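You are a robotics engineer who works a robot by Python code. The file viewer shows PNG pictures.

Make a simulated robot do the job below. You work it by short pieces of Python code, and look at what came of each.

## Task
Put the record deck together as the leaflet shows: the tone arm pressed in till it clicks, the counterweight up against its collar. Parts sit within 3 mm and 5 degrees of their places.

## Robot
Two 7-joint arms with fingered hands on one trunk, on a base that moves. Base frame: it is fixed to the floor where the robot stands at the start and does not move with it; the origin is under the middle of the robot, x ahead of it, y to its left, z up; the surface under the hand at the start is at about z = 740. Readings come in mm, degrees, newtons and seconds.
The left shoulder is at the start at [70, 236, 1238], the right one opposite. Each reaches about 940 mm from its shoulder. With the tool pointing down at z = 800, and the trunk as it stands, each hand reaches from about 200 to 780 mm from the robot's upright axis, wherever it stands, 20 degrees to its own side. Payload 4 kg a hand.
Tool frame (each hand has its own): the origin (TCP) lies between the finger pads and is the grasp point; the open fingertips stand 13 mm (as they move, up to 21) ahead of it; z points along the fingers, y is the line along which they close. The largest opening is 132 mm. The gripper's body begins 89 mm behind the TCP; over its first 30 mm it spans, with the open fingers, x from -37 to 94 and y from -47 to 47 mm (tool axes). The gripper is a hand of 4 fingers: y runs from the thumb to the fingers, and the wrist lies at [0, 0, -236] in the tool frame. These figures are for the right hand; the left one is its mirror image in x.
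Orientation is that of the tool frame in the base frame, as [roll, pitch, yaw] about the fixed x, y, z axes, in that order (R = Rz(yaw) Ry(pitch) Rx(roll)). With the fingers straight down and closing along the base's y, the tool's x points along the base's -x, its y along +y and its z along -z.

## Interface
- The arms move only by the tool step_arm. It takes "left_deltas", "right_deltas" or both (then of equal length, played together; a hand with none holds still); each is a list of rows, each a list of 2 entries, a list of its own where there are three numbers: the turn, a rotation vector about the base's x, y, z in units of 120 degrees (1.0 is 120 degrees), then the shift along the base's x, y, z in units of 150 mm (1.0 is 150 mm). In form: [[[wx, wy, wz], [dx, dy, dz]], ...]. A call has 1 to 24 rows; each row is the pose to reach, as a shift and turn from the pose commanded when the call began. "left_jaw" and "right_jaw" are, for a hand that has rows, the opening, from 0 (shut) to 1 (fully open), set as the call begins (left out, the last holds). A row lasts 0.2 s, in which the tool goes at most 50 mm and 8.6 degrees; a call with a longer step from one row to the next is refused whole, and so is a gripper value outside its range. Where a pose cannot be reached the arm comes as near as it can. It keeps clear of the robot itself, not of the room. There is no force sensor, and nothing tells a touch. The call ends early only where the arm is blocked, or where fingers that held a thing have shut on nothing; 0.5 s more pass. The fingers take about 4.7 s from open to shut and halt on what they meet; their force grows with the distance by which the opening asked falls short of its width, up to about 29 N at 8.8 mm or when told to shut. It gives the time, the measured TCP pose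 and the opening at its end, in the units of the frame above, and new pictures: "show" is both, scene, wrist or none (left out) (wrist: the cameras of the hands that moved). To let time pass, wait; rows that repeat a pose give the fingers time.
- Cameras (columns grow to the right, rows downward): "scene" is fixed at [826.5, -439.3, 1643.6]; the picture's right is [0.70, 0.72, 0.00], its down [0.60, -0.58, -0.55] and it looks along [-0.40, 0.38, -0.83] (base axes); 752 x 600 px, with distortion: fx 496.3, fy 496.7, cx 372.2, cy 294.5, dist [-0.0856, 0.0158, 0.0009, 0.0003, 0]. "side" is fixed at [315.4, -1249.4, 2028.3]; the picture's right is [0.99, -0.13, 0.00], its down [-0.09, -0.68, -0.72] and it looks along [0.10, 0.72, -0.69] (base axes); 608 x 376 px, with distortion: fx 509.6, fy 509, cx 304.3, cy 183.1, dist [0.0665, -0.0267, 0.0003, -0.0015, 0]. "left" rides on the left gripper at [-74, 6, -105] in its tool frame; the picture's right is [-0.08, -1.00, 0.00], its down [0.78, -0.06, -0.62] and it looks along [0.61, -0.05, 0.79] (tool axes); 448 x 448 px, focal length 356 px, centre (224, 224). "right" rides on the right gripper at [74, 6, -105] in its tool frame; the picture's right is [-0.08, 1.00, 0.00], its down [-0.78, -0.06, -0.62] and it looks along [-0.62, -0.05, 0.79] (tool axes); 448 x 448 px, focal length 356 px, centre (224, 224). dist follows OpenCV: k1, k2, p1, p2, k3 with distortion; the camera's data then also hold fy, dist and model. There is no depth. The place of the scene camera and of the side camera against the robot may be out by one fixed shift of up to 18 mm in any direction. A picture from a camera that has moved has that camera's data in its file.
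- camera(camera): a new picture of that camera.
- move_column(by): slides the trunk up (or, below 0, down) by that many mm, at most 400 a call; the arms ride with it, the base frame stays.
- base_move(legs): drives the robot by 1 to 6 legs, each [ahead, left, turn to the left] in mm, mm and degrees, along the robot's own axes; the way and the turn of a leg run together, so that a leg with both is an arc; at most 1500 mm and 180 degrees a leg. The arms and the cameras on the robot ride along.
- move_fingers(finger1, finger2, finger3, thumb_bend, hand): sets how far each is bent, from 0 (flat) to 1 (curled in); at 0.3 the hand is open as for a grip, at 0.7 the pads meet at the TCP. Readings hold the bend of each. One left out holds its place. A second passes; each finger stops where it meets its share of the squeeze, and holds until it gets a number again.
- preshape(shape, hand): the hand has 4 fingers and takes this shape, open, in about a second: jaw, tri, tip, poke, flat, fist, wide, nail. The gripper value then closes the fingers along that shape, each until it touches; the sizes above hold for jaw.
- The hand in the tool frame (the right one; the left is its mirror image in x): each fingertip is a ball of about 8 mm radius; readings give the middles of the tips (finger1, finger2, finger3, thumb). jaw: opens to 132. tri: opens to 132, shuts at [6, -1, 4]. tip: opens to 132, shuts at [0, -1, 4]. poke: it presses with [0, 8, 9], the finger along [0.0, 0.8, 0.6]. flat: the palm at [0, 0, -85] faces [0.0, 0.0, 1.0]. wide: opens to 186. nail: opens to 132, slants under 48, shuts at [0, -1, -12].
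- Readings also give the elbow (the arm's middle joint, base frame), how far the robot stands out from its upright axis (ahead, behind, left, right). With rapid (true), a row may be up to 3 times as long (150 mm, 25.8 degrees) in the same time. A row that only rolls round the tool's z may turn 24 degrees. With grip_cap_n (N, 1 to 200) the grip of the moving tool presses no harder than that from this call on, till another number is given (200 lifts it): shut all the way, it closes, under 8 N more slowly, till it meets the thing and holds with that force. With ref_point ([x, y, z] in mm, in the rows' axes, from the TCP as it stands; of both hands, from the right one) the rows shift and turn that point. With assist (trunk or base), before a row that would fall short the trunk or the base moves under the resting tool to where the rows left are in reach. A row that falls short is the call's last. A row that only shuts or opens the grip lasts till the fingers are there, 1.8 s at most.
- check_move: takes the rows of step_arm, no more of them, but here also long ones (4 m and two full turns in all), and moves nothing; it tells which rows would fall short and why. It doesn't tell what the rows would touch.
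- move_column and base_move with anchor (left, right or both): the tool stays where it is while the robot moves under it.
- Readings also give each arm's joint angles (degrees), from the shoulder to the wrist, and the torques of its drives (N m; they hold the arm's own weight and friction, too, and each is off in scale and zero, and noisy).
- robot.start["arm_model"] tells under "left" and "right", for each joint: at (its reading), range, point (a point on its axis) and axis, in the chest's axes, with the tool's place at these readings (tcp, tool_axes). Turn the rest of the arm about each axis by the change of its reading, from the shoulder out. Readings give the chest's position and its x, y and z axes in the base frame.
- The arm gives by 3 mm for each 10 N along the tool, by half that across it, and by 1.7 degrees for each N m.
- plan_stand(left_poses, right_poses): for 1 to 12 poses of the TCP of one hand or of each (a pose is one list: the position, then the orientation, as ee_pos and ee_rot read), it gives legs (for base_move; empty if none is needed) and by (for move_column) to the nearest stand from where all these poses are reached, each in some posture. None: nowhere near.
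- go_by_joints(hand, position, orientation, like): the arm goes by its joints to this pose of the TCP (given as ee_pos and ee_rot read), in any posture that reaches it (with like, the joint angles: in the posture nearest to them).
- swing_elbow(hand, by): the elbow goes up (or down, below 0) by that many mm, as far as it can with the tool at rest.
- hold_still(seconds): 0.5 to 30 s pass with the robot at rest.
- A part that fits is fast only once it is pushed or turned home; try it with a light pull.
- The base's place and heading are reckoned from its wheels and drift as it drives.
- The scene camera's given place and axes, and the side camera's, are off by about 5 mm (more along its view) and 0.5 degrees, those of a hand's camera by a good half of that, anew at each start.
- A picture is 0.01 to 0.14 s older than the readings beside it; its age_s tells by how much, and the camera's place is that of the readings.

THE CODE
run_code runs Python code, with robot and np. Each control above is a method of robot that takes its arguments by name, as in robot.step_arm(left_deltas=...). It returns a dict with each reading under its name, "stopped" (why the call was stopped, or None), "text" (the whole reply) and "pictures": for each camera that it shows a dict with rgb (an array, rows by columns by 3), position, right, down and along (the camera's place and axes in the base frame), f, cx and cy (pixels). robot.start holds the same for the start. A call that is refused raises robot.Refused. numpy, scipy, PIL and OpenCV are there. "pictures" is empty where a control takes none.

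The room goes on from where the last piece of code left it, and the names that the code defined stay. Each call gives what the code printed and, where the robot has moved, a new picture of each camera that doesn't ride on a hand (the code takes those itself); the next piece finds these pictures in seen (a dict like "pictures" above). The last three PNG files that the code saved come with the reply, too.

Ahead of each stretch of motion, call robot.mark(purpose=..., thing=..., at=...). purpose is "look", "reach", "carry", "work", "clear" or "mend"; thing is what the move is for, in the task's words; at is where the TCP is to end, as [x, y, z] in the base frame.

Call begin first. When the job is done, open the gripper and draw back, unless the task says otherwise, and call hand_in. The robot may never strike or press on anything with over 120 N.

Request:
begin()

```text
The code runs in /workdir/runs/start0.
clock: 0.0
left_ee_pos: [380.3, 153.2, 1084.9]
left_ee_rot: [-179.8, -0.1, -179.8]
left_grip_width: 131.7
left_shape: jaw
left_bend: [0.3, 0.3, 0.3, 0.3]
left_fingertips: [[-22.8, 73.1, 4.9], [0.0, 74.3, 5.4], [22.9, 74.0, 5.0], [-0.2, -75.8, 4.7]]
left_joint angles: [125.4, 40.1, -96.7, 132.2, -83.6, 30.8, -87.6]
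left_joint torques: [15.19, -3.29, 9.97, -2.3, -0.05, 0.11, -0.06]
left_elbow: [307.4, 438.0, 1400.6]
right_ee_pos: [439.4, -203.3, 1084.6]
right_ee_rot: [180.0, -0.1, 180.0]
right_grip_width: 132.1
right_shape: jaw
right_bend: [0.3, 0.3, 0.3, 0.3]
right_fingertips: [[22.8, 73.7, 4.8], [0.8, 73.9, 4.6], [-23.4, 73.7, 5.3], [-0.1, -74.4, 4.1]]
right_joint angles: [129.0, 43.3, -108.2, 121.5, -83.7, 28.5, 75.3]
right_joint torques: [14.28, -4.75, 5.75, -3.5, 0.1, 0.04, 0.0]
right_elbow: [290.6, -451.7, 1403.9]
trunk travel left (down, up): [-717.0, 223.0]
robot x, y, heading: [-3.2, -0.5, 0.1]
stands out: [490.0, 288.0, 504.0, 527.0]
chest position: [4.1, 1.0, 1238.0]
chest axes: [[1.0, 0.0, -0.0031], [0.0, 1.0, 0.0001], [0.0031, -0.0001, 1.0]]
at 0 s; pictures: scene, side
```

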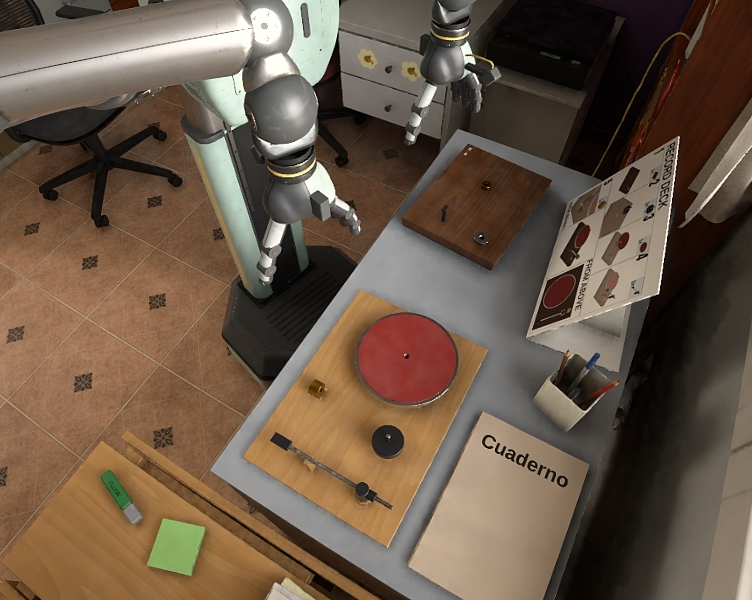

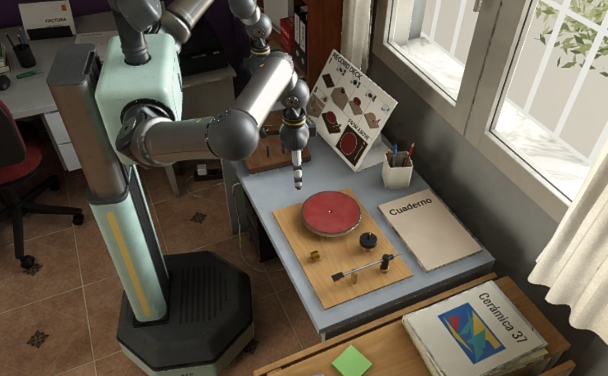

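```python
from PIL import Image
import cv2, json
print(robot.start.keys())
P={}
for c in ['scene','side','left','right']:
    r=robot.camera(camera=c)
    P[c]=r['pictures'][c]
    Image.fromarray(P[c]['rgb']).save(f'{c}0.png')
    print(c,{k:v for k,v in P[c].items() if k!='rgb'})
print(json.dumps(robot.start['arm_model'],default=str))
def crop(p,box,s,name):
    im=Image.fromarray(p['rgb'] if isinstance(p,dict) else p).crop(box)
    im=im.resize((int(im.width*s),int(im.height*s)),Image.BICUBIC); im.save(name); return im
crop(P['scene'],(510,120,700,360),5,'a.png')
crop(P['left'],(0,0,448,448),2,'b.png')
crop(P['right'],(0,0,448,448),2,'c.png')
```

```text
dict_keys(['stopped', 'text', 'clock', 'left_ee_pos', 'left_ee_rot', 'left_grip_width', 'left_shape', 'left_bend', 'left_fingertips', 'left_joint angles', 'left_joint torques', 'left_elbow', 'right_ee_pos', 'right_ee_rot', 'right_grip_width', 'right_shape', 'right_bend', 'right_fingertips', 'right_joint angles', 'right_joint torques', 'right_elbow', 'trunk travel left (down, up)', 'robot x, y, heading', 'stands out', 'chest position', 'chest axes', 'pictures', 'arm_model'])
scene {'position': array([ 826.5, -439.3, 1643.6]), 'right': array([0.6976, 0.7165, 0.    ]), 'down': array([ 0.5976, -0.5819, -0.5516]), 'along': array([-0.3952,  0.3848, -0.8341]), 'f': 496.3, 'cx': 372.2, 'cy': 294.5, 'fy': 496.7, 'dist': array([-0.0856,  0.0158,  0.0009,  0.0003,  0.    ]), 'model': 'radial', 'age_s': 0.039}
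side {'position': array([  315.4, -1249.4,  2028.3]), 'right': array([ 0.991 , -0.1341,  0.    ]), 'down': array([-0.0924, -0.6827, -0.7249]), 'along': array([ 0.0972,  0.7183, -0.6889]), 'f': 509.6, 'cx': 304.3, 'cy': 183.1, 'fy': 509.0, 'dist': array([ 0.0665, -0.0267,  0.0003, -0.0015,  0.    ]), 'model': 'radial', 'age_s': 0.045}
left {'position': array([ 455.7,  160.4, 1189.9]), 'right': array([ 7.850e-02, -9.969e-01,  6.000e-04]), 'down': array([-0.7829, -0.0613,  0.619 ]), 'along': array([-0.6171, -0.049 , -0.7853]), 'f': 356.5, 'cx': 224.0, 'cy': 224.0, 'age_s': 0.029}
right {'position': array([ 366.3, -197.7, 1190. ]), 'right': array([0.0784, 0.9969, 0.0011]), 'down': array([ 0.7851, -0.0625,  0.6162]), 'along': array([ 0.6145, -0.0475, -0.7876]), 'f': 356.5, 'cx': 224.0, 'cy': 224.0, 'age_s': 0.04}
{"left": {"at": [125.4, 40.05, -96.72, 132.19, -83.61, 30.78, -87.6], "range": [[-66.0, 170.0], [-23.0, 147.0], [-147.0, 147.0], [2.0, 144.0], [-84.0, 84.0], [-115.0, 115.0], [-172.0, 172.0]], "point": [[66.2, 162.4, 0.5], [66.2, 235.7, 0.5], [131.0, 302.7, 46.9], [300.9, 435.3, 163.8], [332.6, 155.4, 153.7], [373.1, 153.7, 86.4], [373.3, 153.6, 31.4]], "axis": [[0.0, -1.0, 0.0001], [-0.5818, 0.0001, 0.8133], [-0.6225, -0.6436, -0.4453], [0.5166, 0.0895, -0.8516], [-0.8561, 0.0337, -0.5158], [0.0401, 0.9992, -0.0013], [-0.0047, 0.0014, 1.0]], "slides": [false, false, false, false, false, false, false], "tcp": [374.2, 153.3, -149.9], "tool_axes": [[-1.0, -0.0017, -0.0047], [-0.0017, 1.0, -0.0015], [0.0047, -0.0014, -1.0]]}, "right": {"at": [129.03, 43.29, -108.16, 121.49, -83.69, 28.48, 75.29], "range": [[-66.0, 170.0], [-23.0, 147.0], [-147.0, 147.0], [2.0, 144.0], [-84.0, 84.0], [-115.0, 115.0], [-172.0, 172.0]], "point": [[66.2, -162.1, 0.5], [66.2, -235.4, 0.5], [124.9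, -306.8, 48.5], [284.1, -451.8, 165.7], [395.9, -193.2, 154.2], [432.4, -202.8, 85.4], [432.7, -202.8, 30.4]], "axis": [[0.0, -1.0, 0.0001], [0.6322, -0.0001, -0.7748], [0.564, -0.6856, 0.4603], [-0.4351, 0.227, 0.8713], [0.8476, -0.2233, 0.4814], [0.2542, 0.9672, 0.0011], [0.0053, -0.0002, -1.0]], "slides": [false, false, false, false, false, false, false], "tcp": [433.7, -202.8, -151.0], "tool_axes": [[-1.0, 0.0003, -0.0053], [0.0003, 1.0, -0.0002], [0.0053, -0.0002, -1.0]]}}
at 0 s; pictures: a.png, b.png, c.png
```

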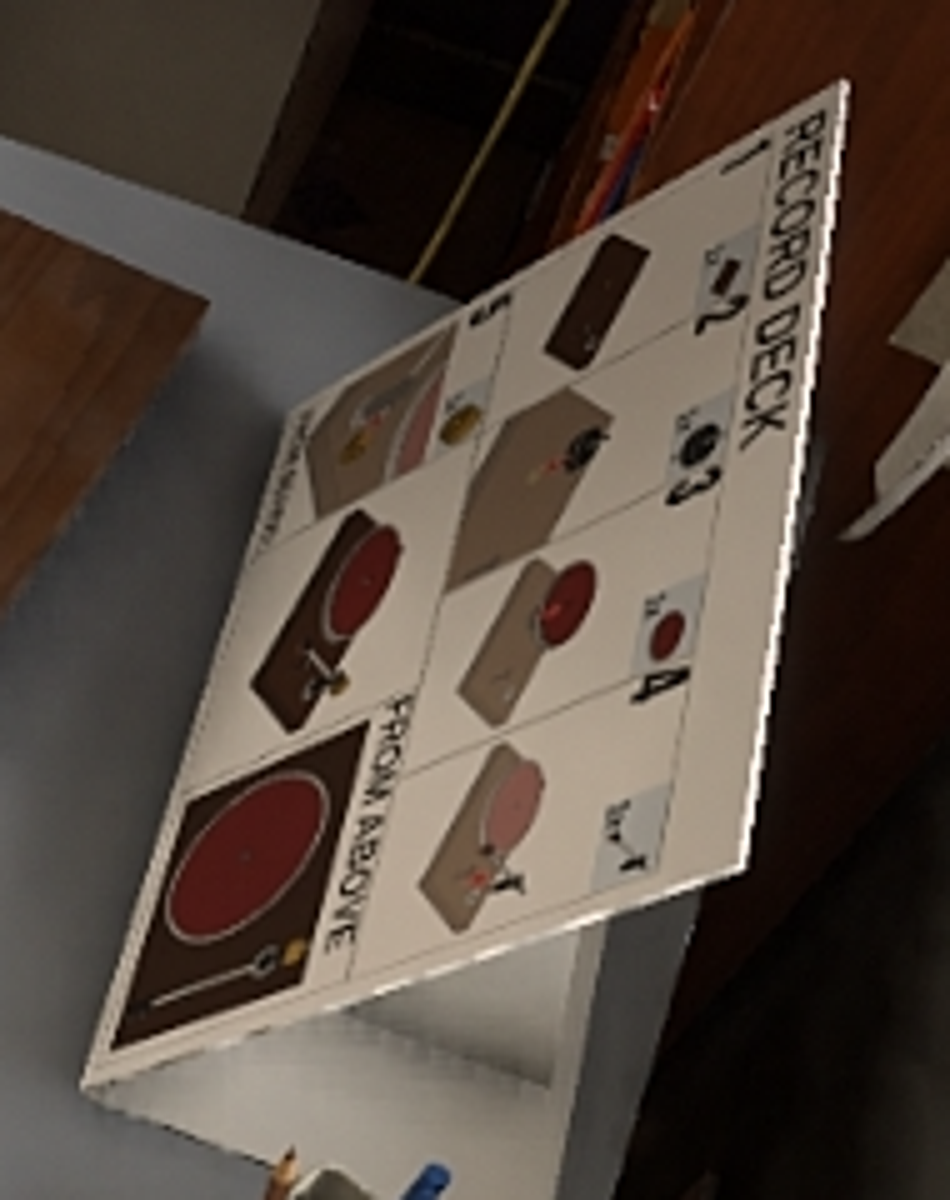

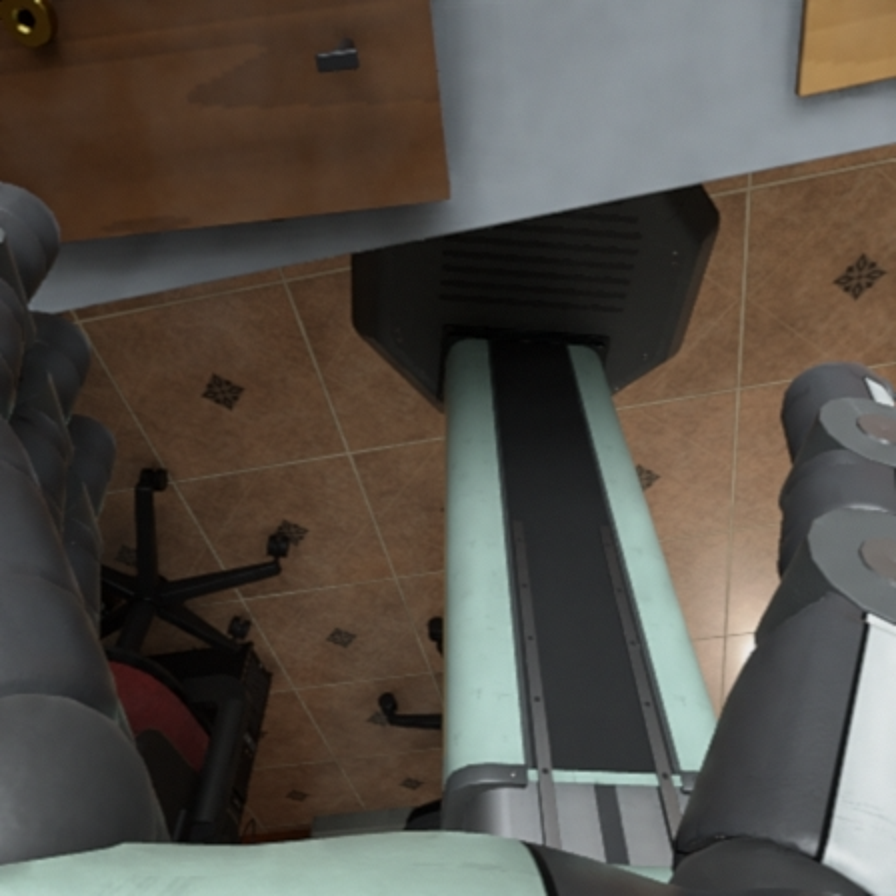

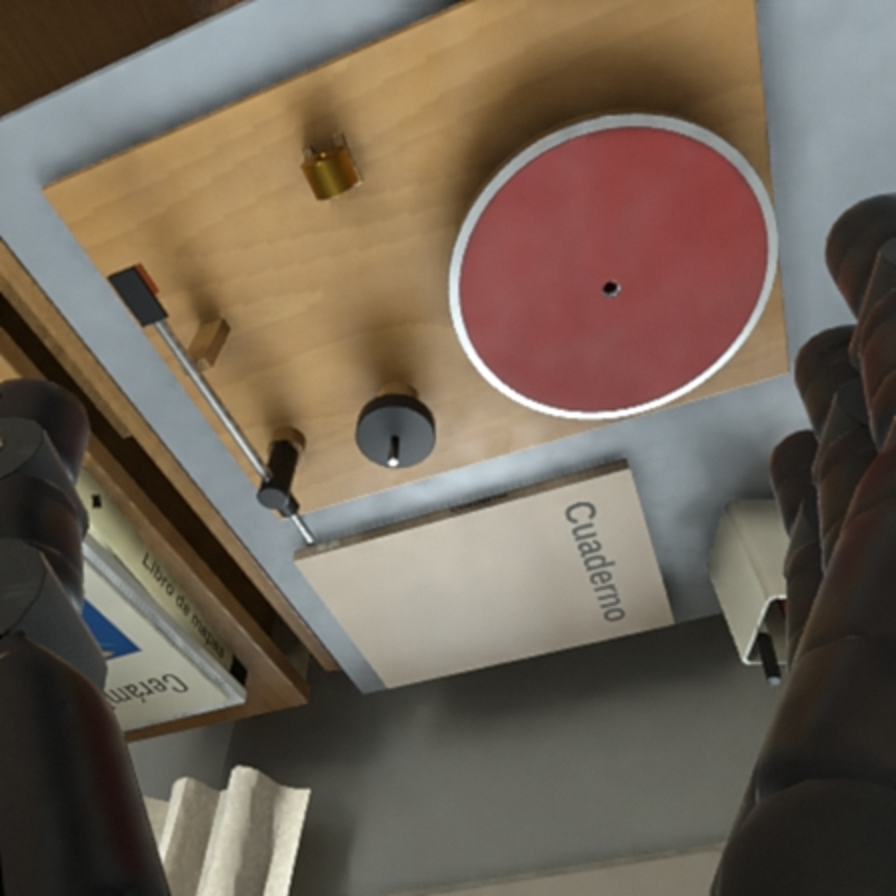

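```python
def avgpic(c,n=8):
    ps=[robot.camera(camera=c)['pictures'][c] for i in range(n)]
    p=dict(ps[-1]); p['rgb']=np.clip(np.mean([q['rgb'].astype(float) for q in ps],0)+.5,0,255).astype(np.uint8)
    p['std']=np.std([q['rgb'].astype(float) for q in ps],0).mean()
    return p
S0=avgpic('scene'); D0=avgpic('side'); print(S0['std'],D0['std'])
crop(S0,(390,130,570,280),6,'a.png')
crop(S0,(240,290,500,550),4,'b.png')
crop(D0,(230,30,440,320),4,'c.png')
```

```text
0.6879611055913063 0.6876677572965588
at 0 s; pictures: a.png, b.png, c.png
```

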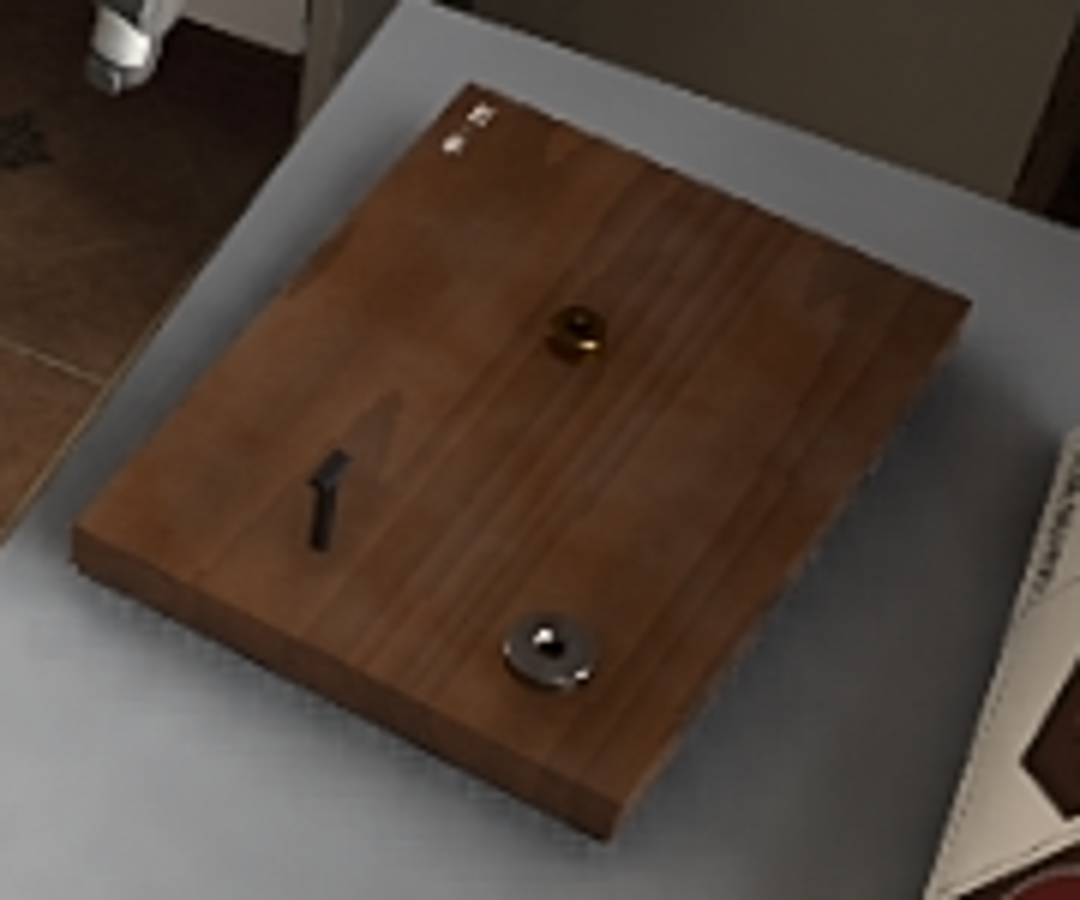

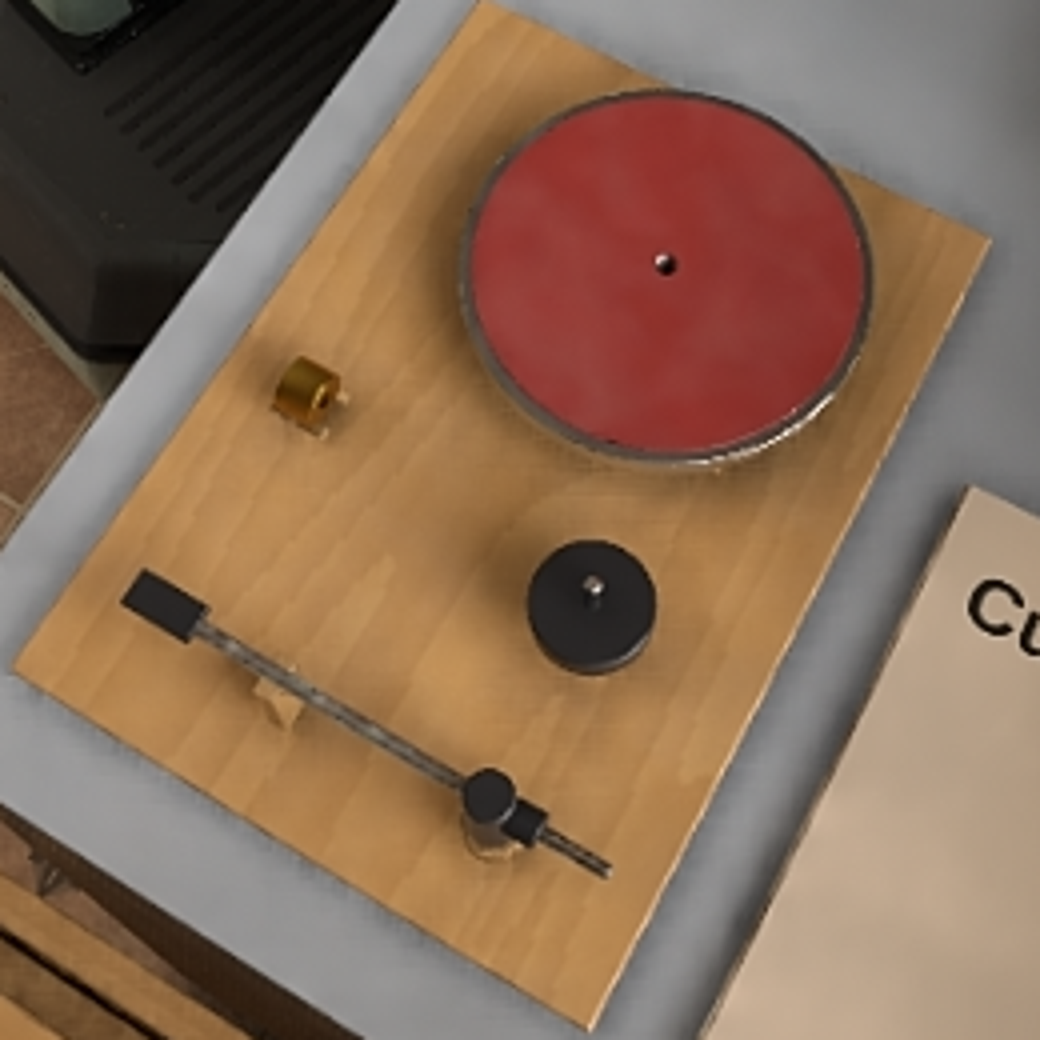

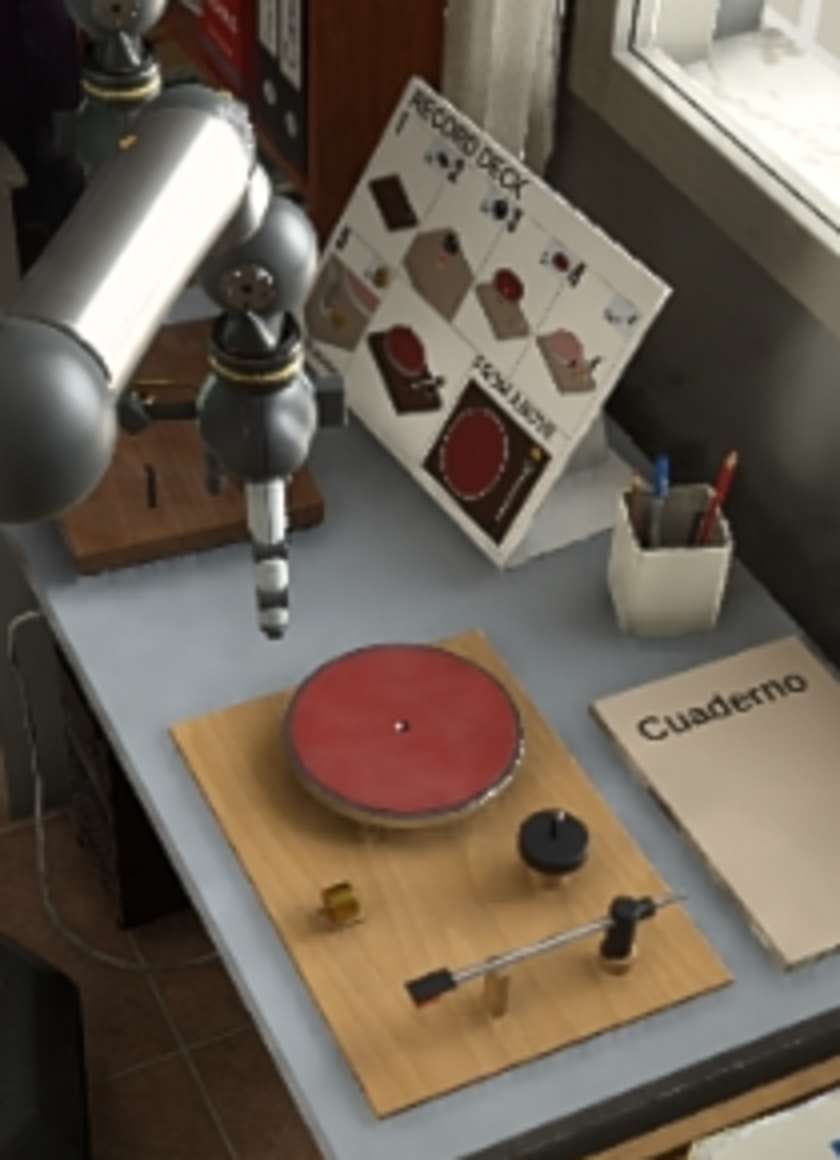

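```python
from scipy.spatial.transform import Rotation as Rot
from scipy.optimize import least_squares
np.set_printoptions(precision=2,suppress=True,linewidth=160)
R0=avgpic('right'); L0=avgpic('left')
def KD(p):
    K=np.array([[p['f'],0,p['cx']],[0,p.get('fy',p['f']),p['cy']],[0,0,1.]])
    return K,np.array(p.get('dist',np.zeros(5)),float)
def Rcam(p):
    M=np.array([p['right'],p['down'],p['along']],float)
    u,s,vt=np.linalg.svd(M); return u@vt
def ray(p,uv):
    K,D=KD(p)
    n=cv2.undistortPoints(np.array(uv,float).reshape(-1,1,2),K,D).reshape(-1,2)
    d=np.c_[n,np.ones(len(n))]@Rcam(p)
    d/=np.linalg.norm(d,axis=1)[:,None]
    return d[0] if np.ndim(uv)==1 else d
def proj(p,X):
    K,D=KD(p); X=np.array(X,float)
    c=(X.reshape(-1,3)-p['position'])@Rcam(p).T
    uv=cv2.projectPoints(c,np.zeros(3),np.zeros(3),K,D)[0].reshape(-1,2)
    return uv[0] if X.ndim==1 else uv
def onz(p,uv,z):
    d=ray(p,uv); o=np.array(p['position'])
    if d.ndim==1: return o+d*(z-o[2])/d[2]
    return o+d*((z-o[2])/d[:,2])[:,None]
def tri(*obs):
    A=np.zeros((3,3));b=np.zeros(3)
    for p,uv in obs:
        d=ray(p,uv);M=np.eye(3)-np.outer(d,d);A+=M;b+=M@p['position']
    X=np.linalg.solve(A,b)
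    return X,[np.round(proj(p,X)-uv,1) for p,uv in obs]
sb=lambda x,y:(240+x/4-.5,290+y/4-.5)
sa=lambda x,y:(390+x/6-.5,130+y/6-.5)
dc=lambda x,y:(230+x/4-.5,30+y/4-.5)
h2=lambda x,y:(x/2-.5,y/2-.5)
pts={'platter hole':[sb(665,264),dc(402,727),h2(611,289)],
'spindle top':[sb(594,586),dc(560,815),h2(393,461)],
'pivot top':[sb(489,794),dc(624,905),h2(272,497)],
'stub end':[sb(610,872),dc(686,897),h2(311,543)],
'board c1':[sb(13,667),dc(380,1113),h2(44,187)],
'board c3':[sb(991,240),dc(478,629),h2(787,374)],
'cw':[sb(308,390),dc(340,902),h2(330,174)],
'head':[sb(164,604),dc(430,984),h2(136,296)]}
for k,v in pts.items():
    print(k,tri((S0,v[0]),(D0,v[1]),(R0,v[2])),tri((S0,v[0]),(R0,v[2]))[0])
print('bearing',tri((S0,sa(578,322)),(L0,h2(26,19))))
print('rest',tri((S0,sa(328,470)),(L0,h2(337,60))))
print('corner',tri((S0,sa(76,525)),(L0,h2(449,198)),(D0,dc(80,560))))
# leaflet rectification
src=np.float32([(510+845/5,120+80/5),(510+745/5,120+872/5),(510+82/5,120+1088/5),(510+287/5,120+412/5)])
H=cv2.getPerspectiveTransform(src,np.float32([(0,0),(1200,0),(1200,900),(0,900)]))
Image.fromarray(cv2.warpPerspective(S0['rgb'],H,(1200,900),flags=cv2.INTER_CUBIC)).save('a.png')
crop(R0,(40,110,230,290),5,'b.png')
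crop(R0,(130,50,200,120),10,'c.png')
```

```text
platter hole (array([ 562.61, -105.59,  790.48]), [array([-4.7,  1.4]), array([ 1.8, -0.1]), array([ 7.4, -0.9])]) [ 565.96 -106.2   791.15]
spindle top (array([ 656.83, -249.11,  829.3 ]), [array([-5. ,  1.3]), array([ 0.8, -0.2]), array([5.9, 0.9])]) [ 658.4  -249.31  829.6 ]
pivot top (array([ 685.53, -337.08,  824.28]), [array([-5.3,  0.8]), array([ 0.9, -0.2]), array([5.5, 0.7])]) [ 687.1  -337.24  824.86]
stub end (array([ 739.54, -323.44,  812.72]), [array([-5.6,  1.8]), array([ 1.3, -1.3]), array([ 4.4, -1.2])]) [ 741.19 -322.55  816.87]
board c1 (array([ 486.85, -443.56,  755.15]), [array([-4.8,  0.5]), array([ 1.2, -0.8]), array([ 5.9, -0.5])]) [ 489.24 -441.63  760.94]
board c3 (array([657.74,  34.42, 755.37]), [array([-4.4,  1.7]), array([1.8, 0.4]), array([8.3, 0.1])]) [661.68  34.43 752.8 ]
cw (array([ 485.93, -266.63,  775.32]), [array([-5.1,  1.1]), array([ 1.8, -0.7]), array([ 6.7, -1.5])]) [ 489.26 -266.44  781.25]
head (array([ 532.64, -381.46,  816.89]), [array([-5.3,  0.6]), array([ 1.4, -0.8]), array([ 6.3, -0.9])]) [ 534.99 -380.38  821.28]
bearing (array([397.99, 345.11, 825.08]), [array([-1.5,  0. ]), array([-3.6, -3.6])])
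rest (array([392.86, 204.21, 840.96]), [array([-0., -0.]), array([-0., -0.])])
corner (array([310.  , 153.64, 779.11]), [array([-2.3,  1.5]), array([-4.3,  4.8]), array([ 1.9, -0.5])])
at 0 s; pictures: a.png, b.png, c.png
```

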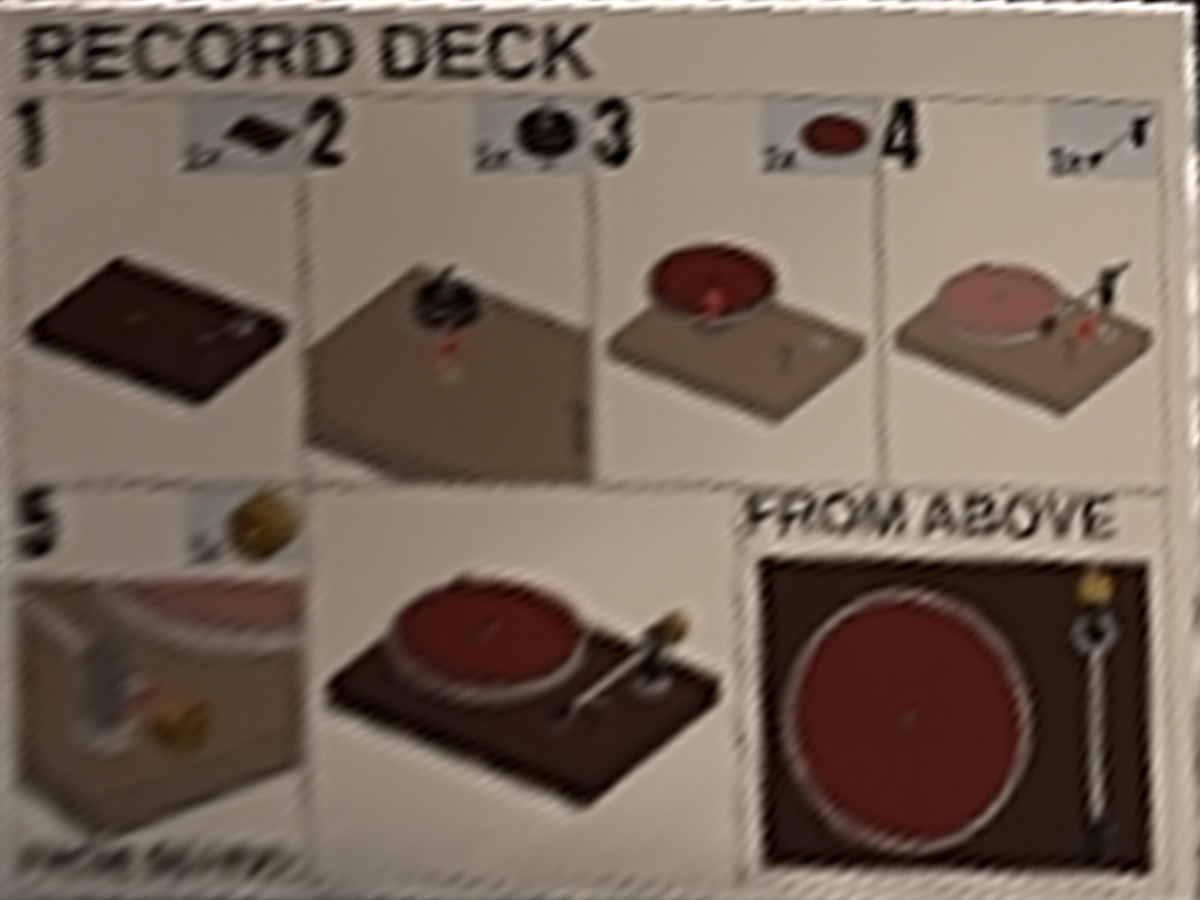

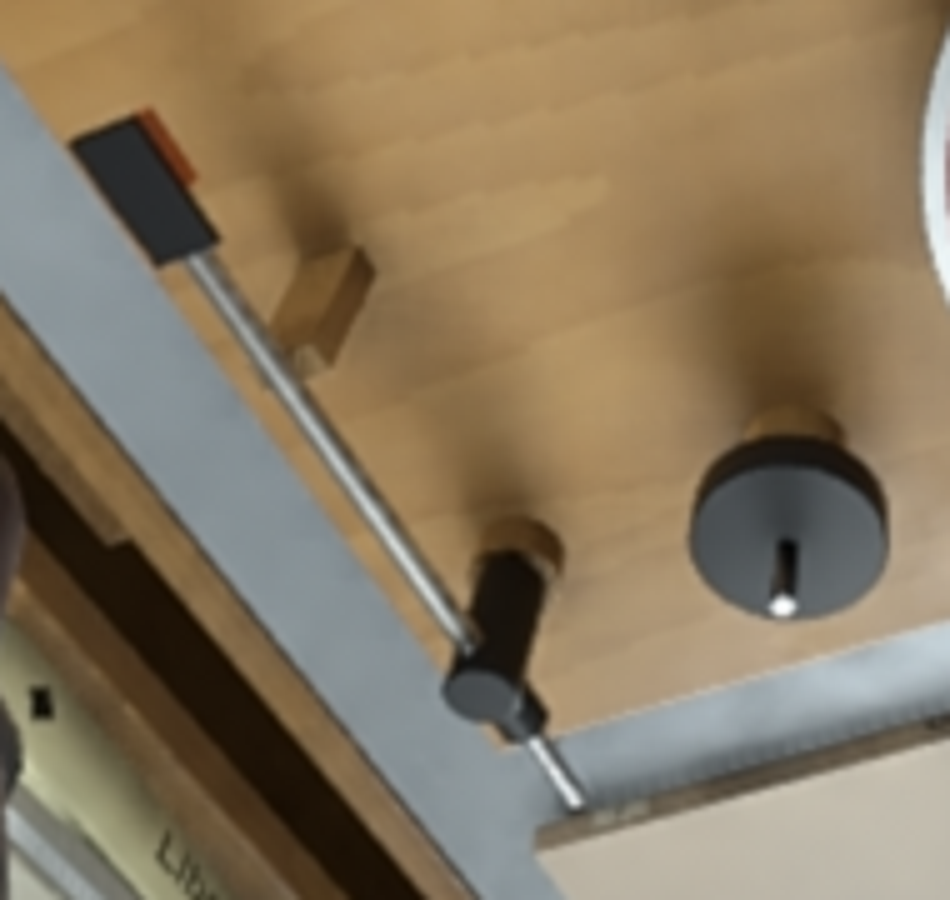

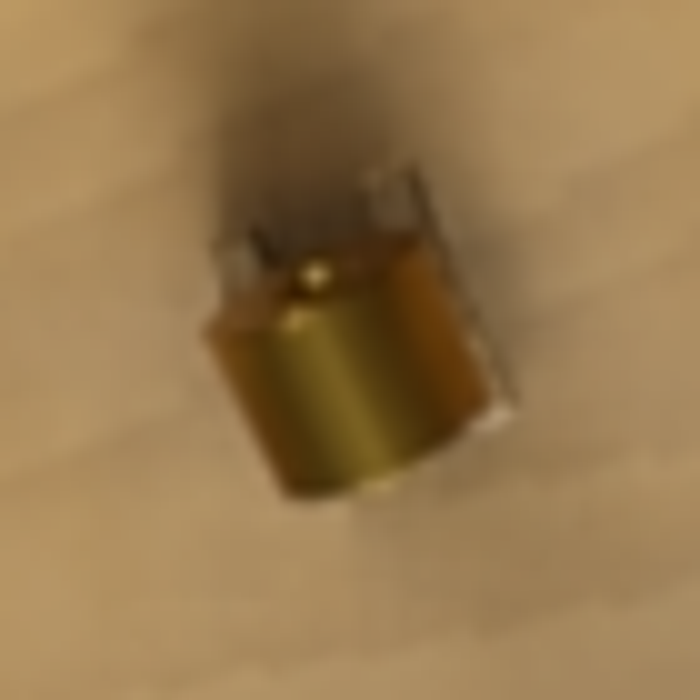

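```python
from PIL import ImageDraw
def zoom(p,c,half,s,marks=(),gamma=1.0,grid=10):
    hx,hy=(half,half) if np.isscalar(half) else half
    x0,y0=int(round(c[0]-hx)),int(round(c[1]-hy))
    a=p['rgb']
    if gamma!=1: a=(255*(a/255.)**gamma).astype(np.uint8)
    im=Image.fromarray(a).crop((x0,y0,x0+2*hx,y0+2*hy)).resize((int(2*hx*s),int(2*hy*s)),Image.BICUBIC)
    d=ImageDraw.Draw(im)
    if grid:
        for u in range((x0//grid+1)*grid,x0+2*hx,grid):
            X=(u-x0+.5)*s; d.line([X,0,X,6],fill=(0,255,255)); d.text((X-8,7),str(u),fill=(0,255,255))
        for v in range((y0//grid+1)*grid,y0+2*hy,grid):
            Y=(v-y0+.5)*s; d.line([0,Y,6,Y],fill=(0,255,255)); d.text((8,Y-5),str(v),fill=(0,255,255))
    for m in marks:
        X,Y=(m[0]-x0+.5)*s,(m[1]-y0+.5)*s
        d.ellipse([X-1.2,Y-1.2,X+1.2,Y+1.2],fill=(0,255,0))
    return im
def sheet(ims,name,cols=3):
    w=max(i.width for i in ims);h=max(i.height for i in ims);rows=(len(ims)+cols-1)//cols
    S=Image.new('RGB',(w*cols,h*rows))
    for k,i in enumerate(ims): S.paste(i,((k%cols)*w,(k//cols)*h))
    S.save(name)
def Rm(rpy): return Rot.from_euler('xyz',rpy,degrees=True).as_matrix()
def tips(r,h): return np.array(r[h+'_ee_pos'])+np.array(r[h+'_fingertips'])@Rm(r[h+'_ee_rot']).T
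def circ(c,r,n=48,axis=(0,0,1)):
    a=np.array(axis,float);a/=np.linalg.norm(a)
    u=np.cross(a,[0,1,0.] if abs(a[1])<.9 else [1,0,0.]);u/=np.linalg.norm(u);v=np.cross(a,u)
    t=np.linspace(0,2*np.pi,n,endpoint=False)
    return np.array(c,float)+r*(np.outer(np.cos(t),u)+np.outer(np.sin(t),v))
def ball(p,c,r=8,n=16): return proj(p,circ(c,r,n,np.array(c)-p['position']))
st=robot.start
ims=[]
for p in (S0,D0):
    for h in ('right','left'):
        T=tips(st,h)
        mk=np.vstack([ball(p,t) for t in T])
        ims.append(zoom(p,proj(p,T[3]),20,8,mk,0.7)); ims.append(zoom(p,proj(p,T[1]),20,8,mk,0.7))
sheet(ims,'a.png',4)
zoom(D0,(332,218),(45,35),12,gamma=.8).save('b.png')
sheet([zoom(p,(224,224),224,1.6,np.vstack([ball(p,t,8,32) for t in tips(st,h)]),.6,50) for p,h in((R0,'right'),(L0,'left'))],'c.png',2)
```

```text
at 0 s; pictures: a.png, b.png, c.png
```

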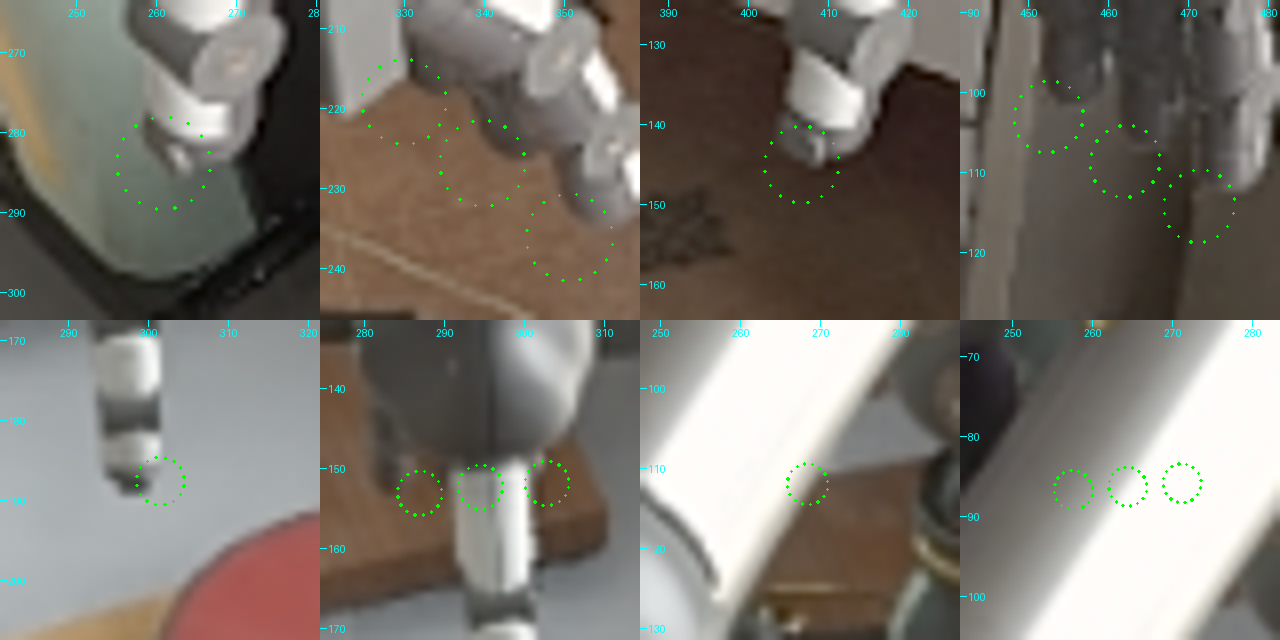

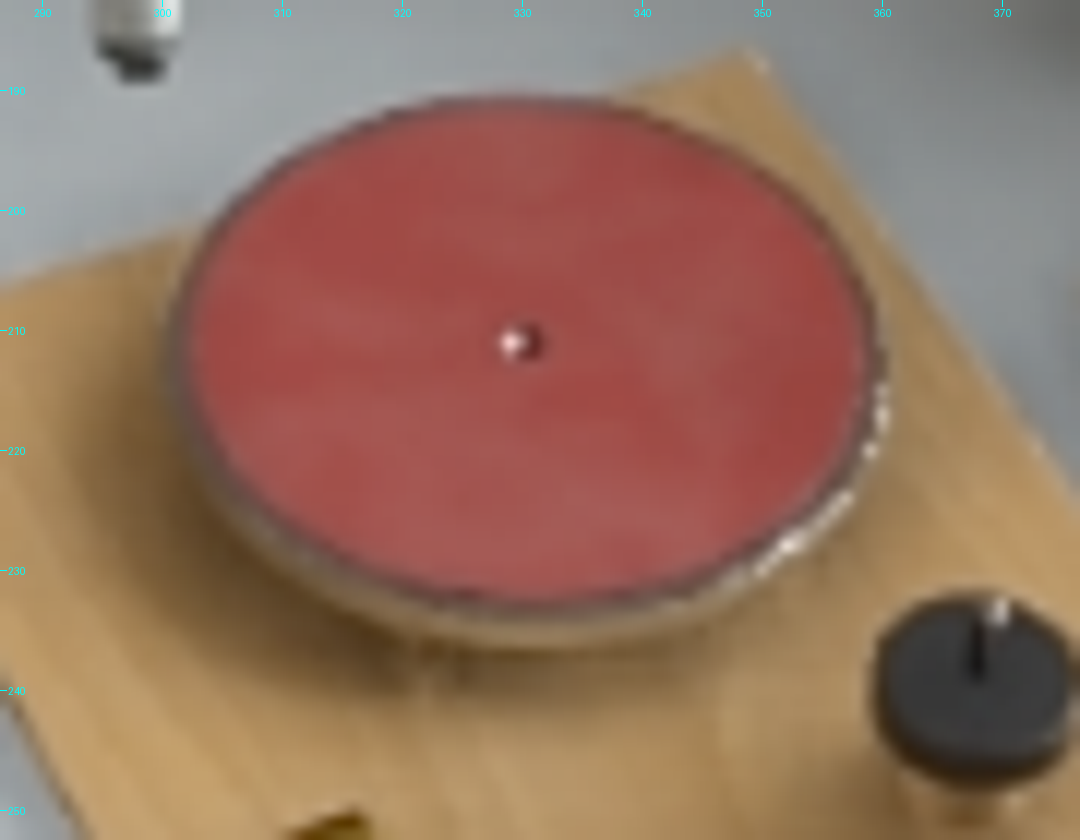

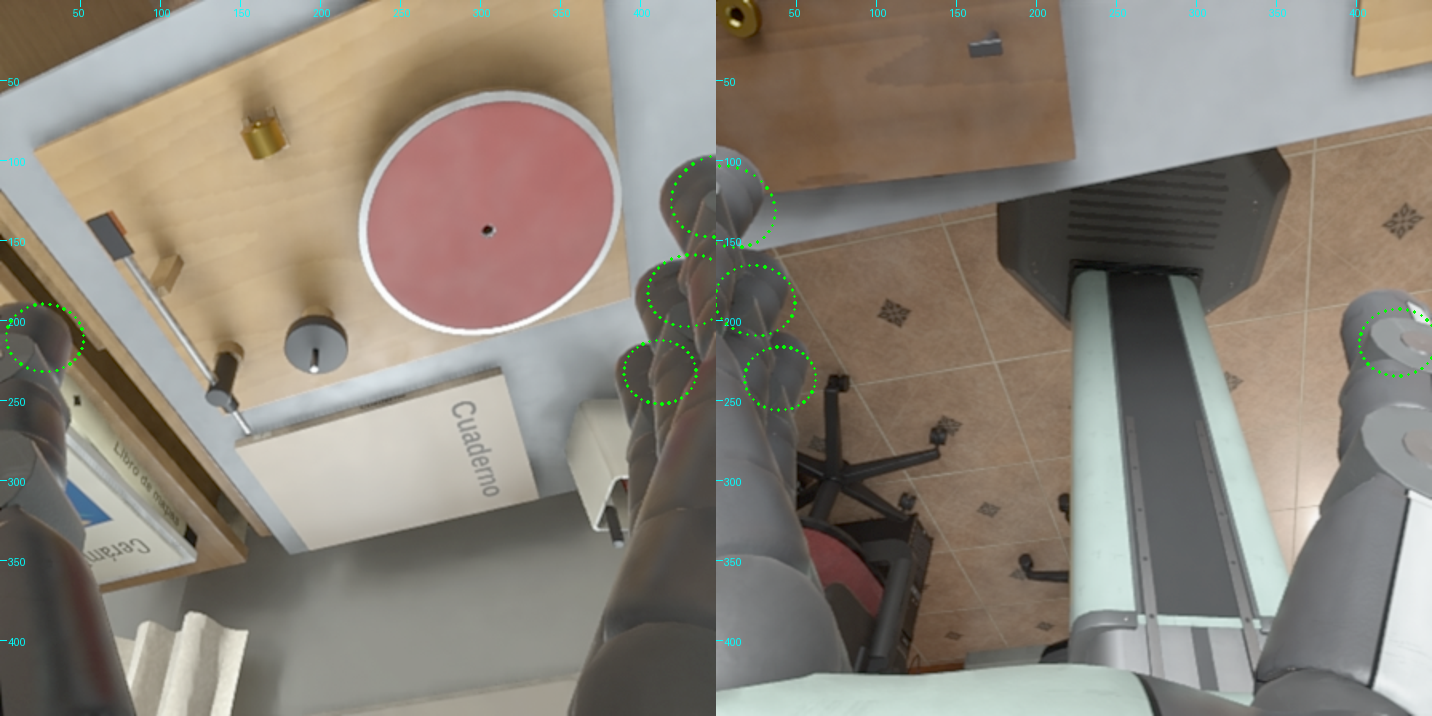

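```python
cand={'S':(S0,{'b1':sb(13,667),'b2':sb(590,1030),'b3':sb(991,240),'b4':sb(481,0),'ph':sb(665,264),'piv':sb(489,794),'head':sb(164,604),'sp':sb(594,586),
 'p1':sa(76,525),'p2':sa(622,802),'p3':sa(972,302),'p4':sa(471,82),'bear':sa(578,322),'sock':sa(550,644),'rest':sa(328,470),'nb1':(482,412),'nb2':(589,462),'nb3':(410,563)}),
 'D':(D0,{'b1':dc(380,1113),'b2':dc(732,980),'b3':dc(478,629),'b4':dc(170,727),'ph':dc(402,727),'piv':dc(624,905),'head':dc(430,984),'p1':dc(80,560),'p2':dc(324,505),'nb1':dc(592,705),'nb2':dc(795,635),'nb3':dc(787,960)}),
 'R':(R0,{'b1':h2(44,187),'b2':(140,258),'b3':h2(787,374),'ph':h2(611,289),'piv':h2(272,497),'head':h2(136,296),'sp':h2(393,461),'nb1':h2(628,468),'nb2':h2(675,625),'nb3':h2(295,560)}),
 'L':(L0,{'b4':h2(800,95),'p1':h2(449,198),'bear':h2(26,19),'rest':h2(337,60)})}
def showc(p,dct,half=10,s=10,g=.7):
    ims=[]
    for k,v in dct.items():
        im=zoom(p,v,half,s,[v],g,5); ImageDraw.Draw(im).text((30,im.height-14),'%s %.1f %.1f'%(k,v[0],v[1]),fill=(255,255,0)); ims.append(im)
    return ims
sheet(showc(*cand['S']),'a.png',6); sheet(showc(*cand['D']),'b.png',6); sheet(showc(*cand['R'])+showc(*cand['L']),'c.png',6)
```

```text
at 0 s; pictures: a.png, b.png, c.png
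```

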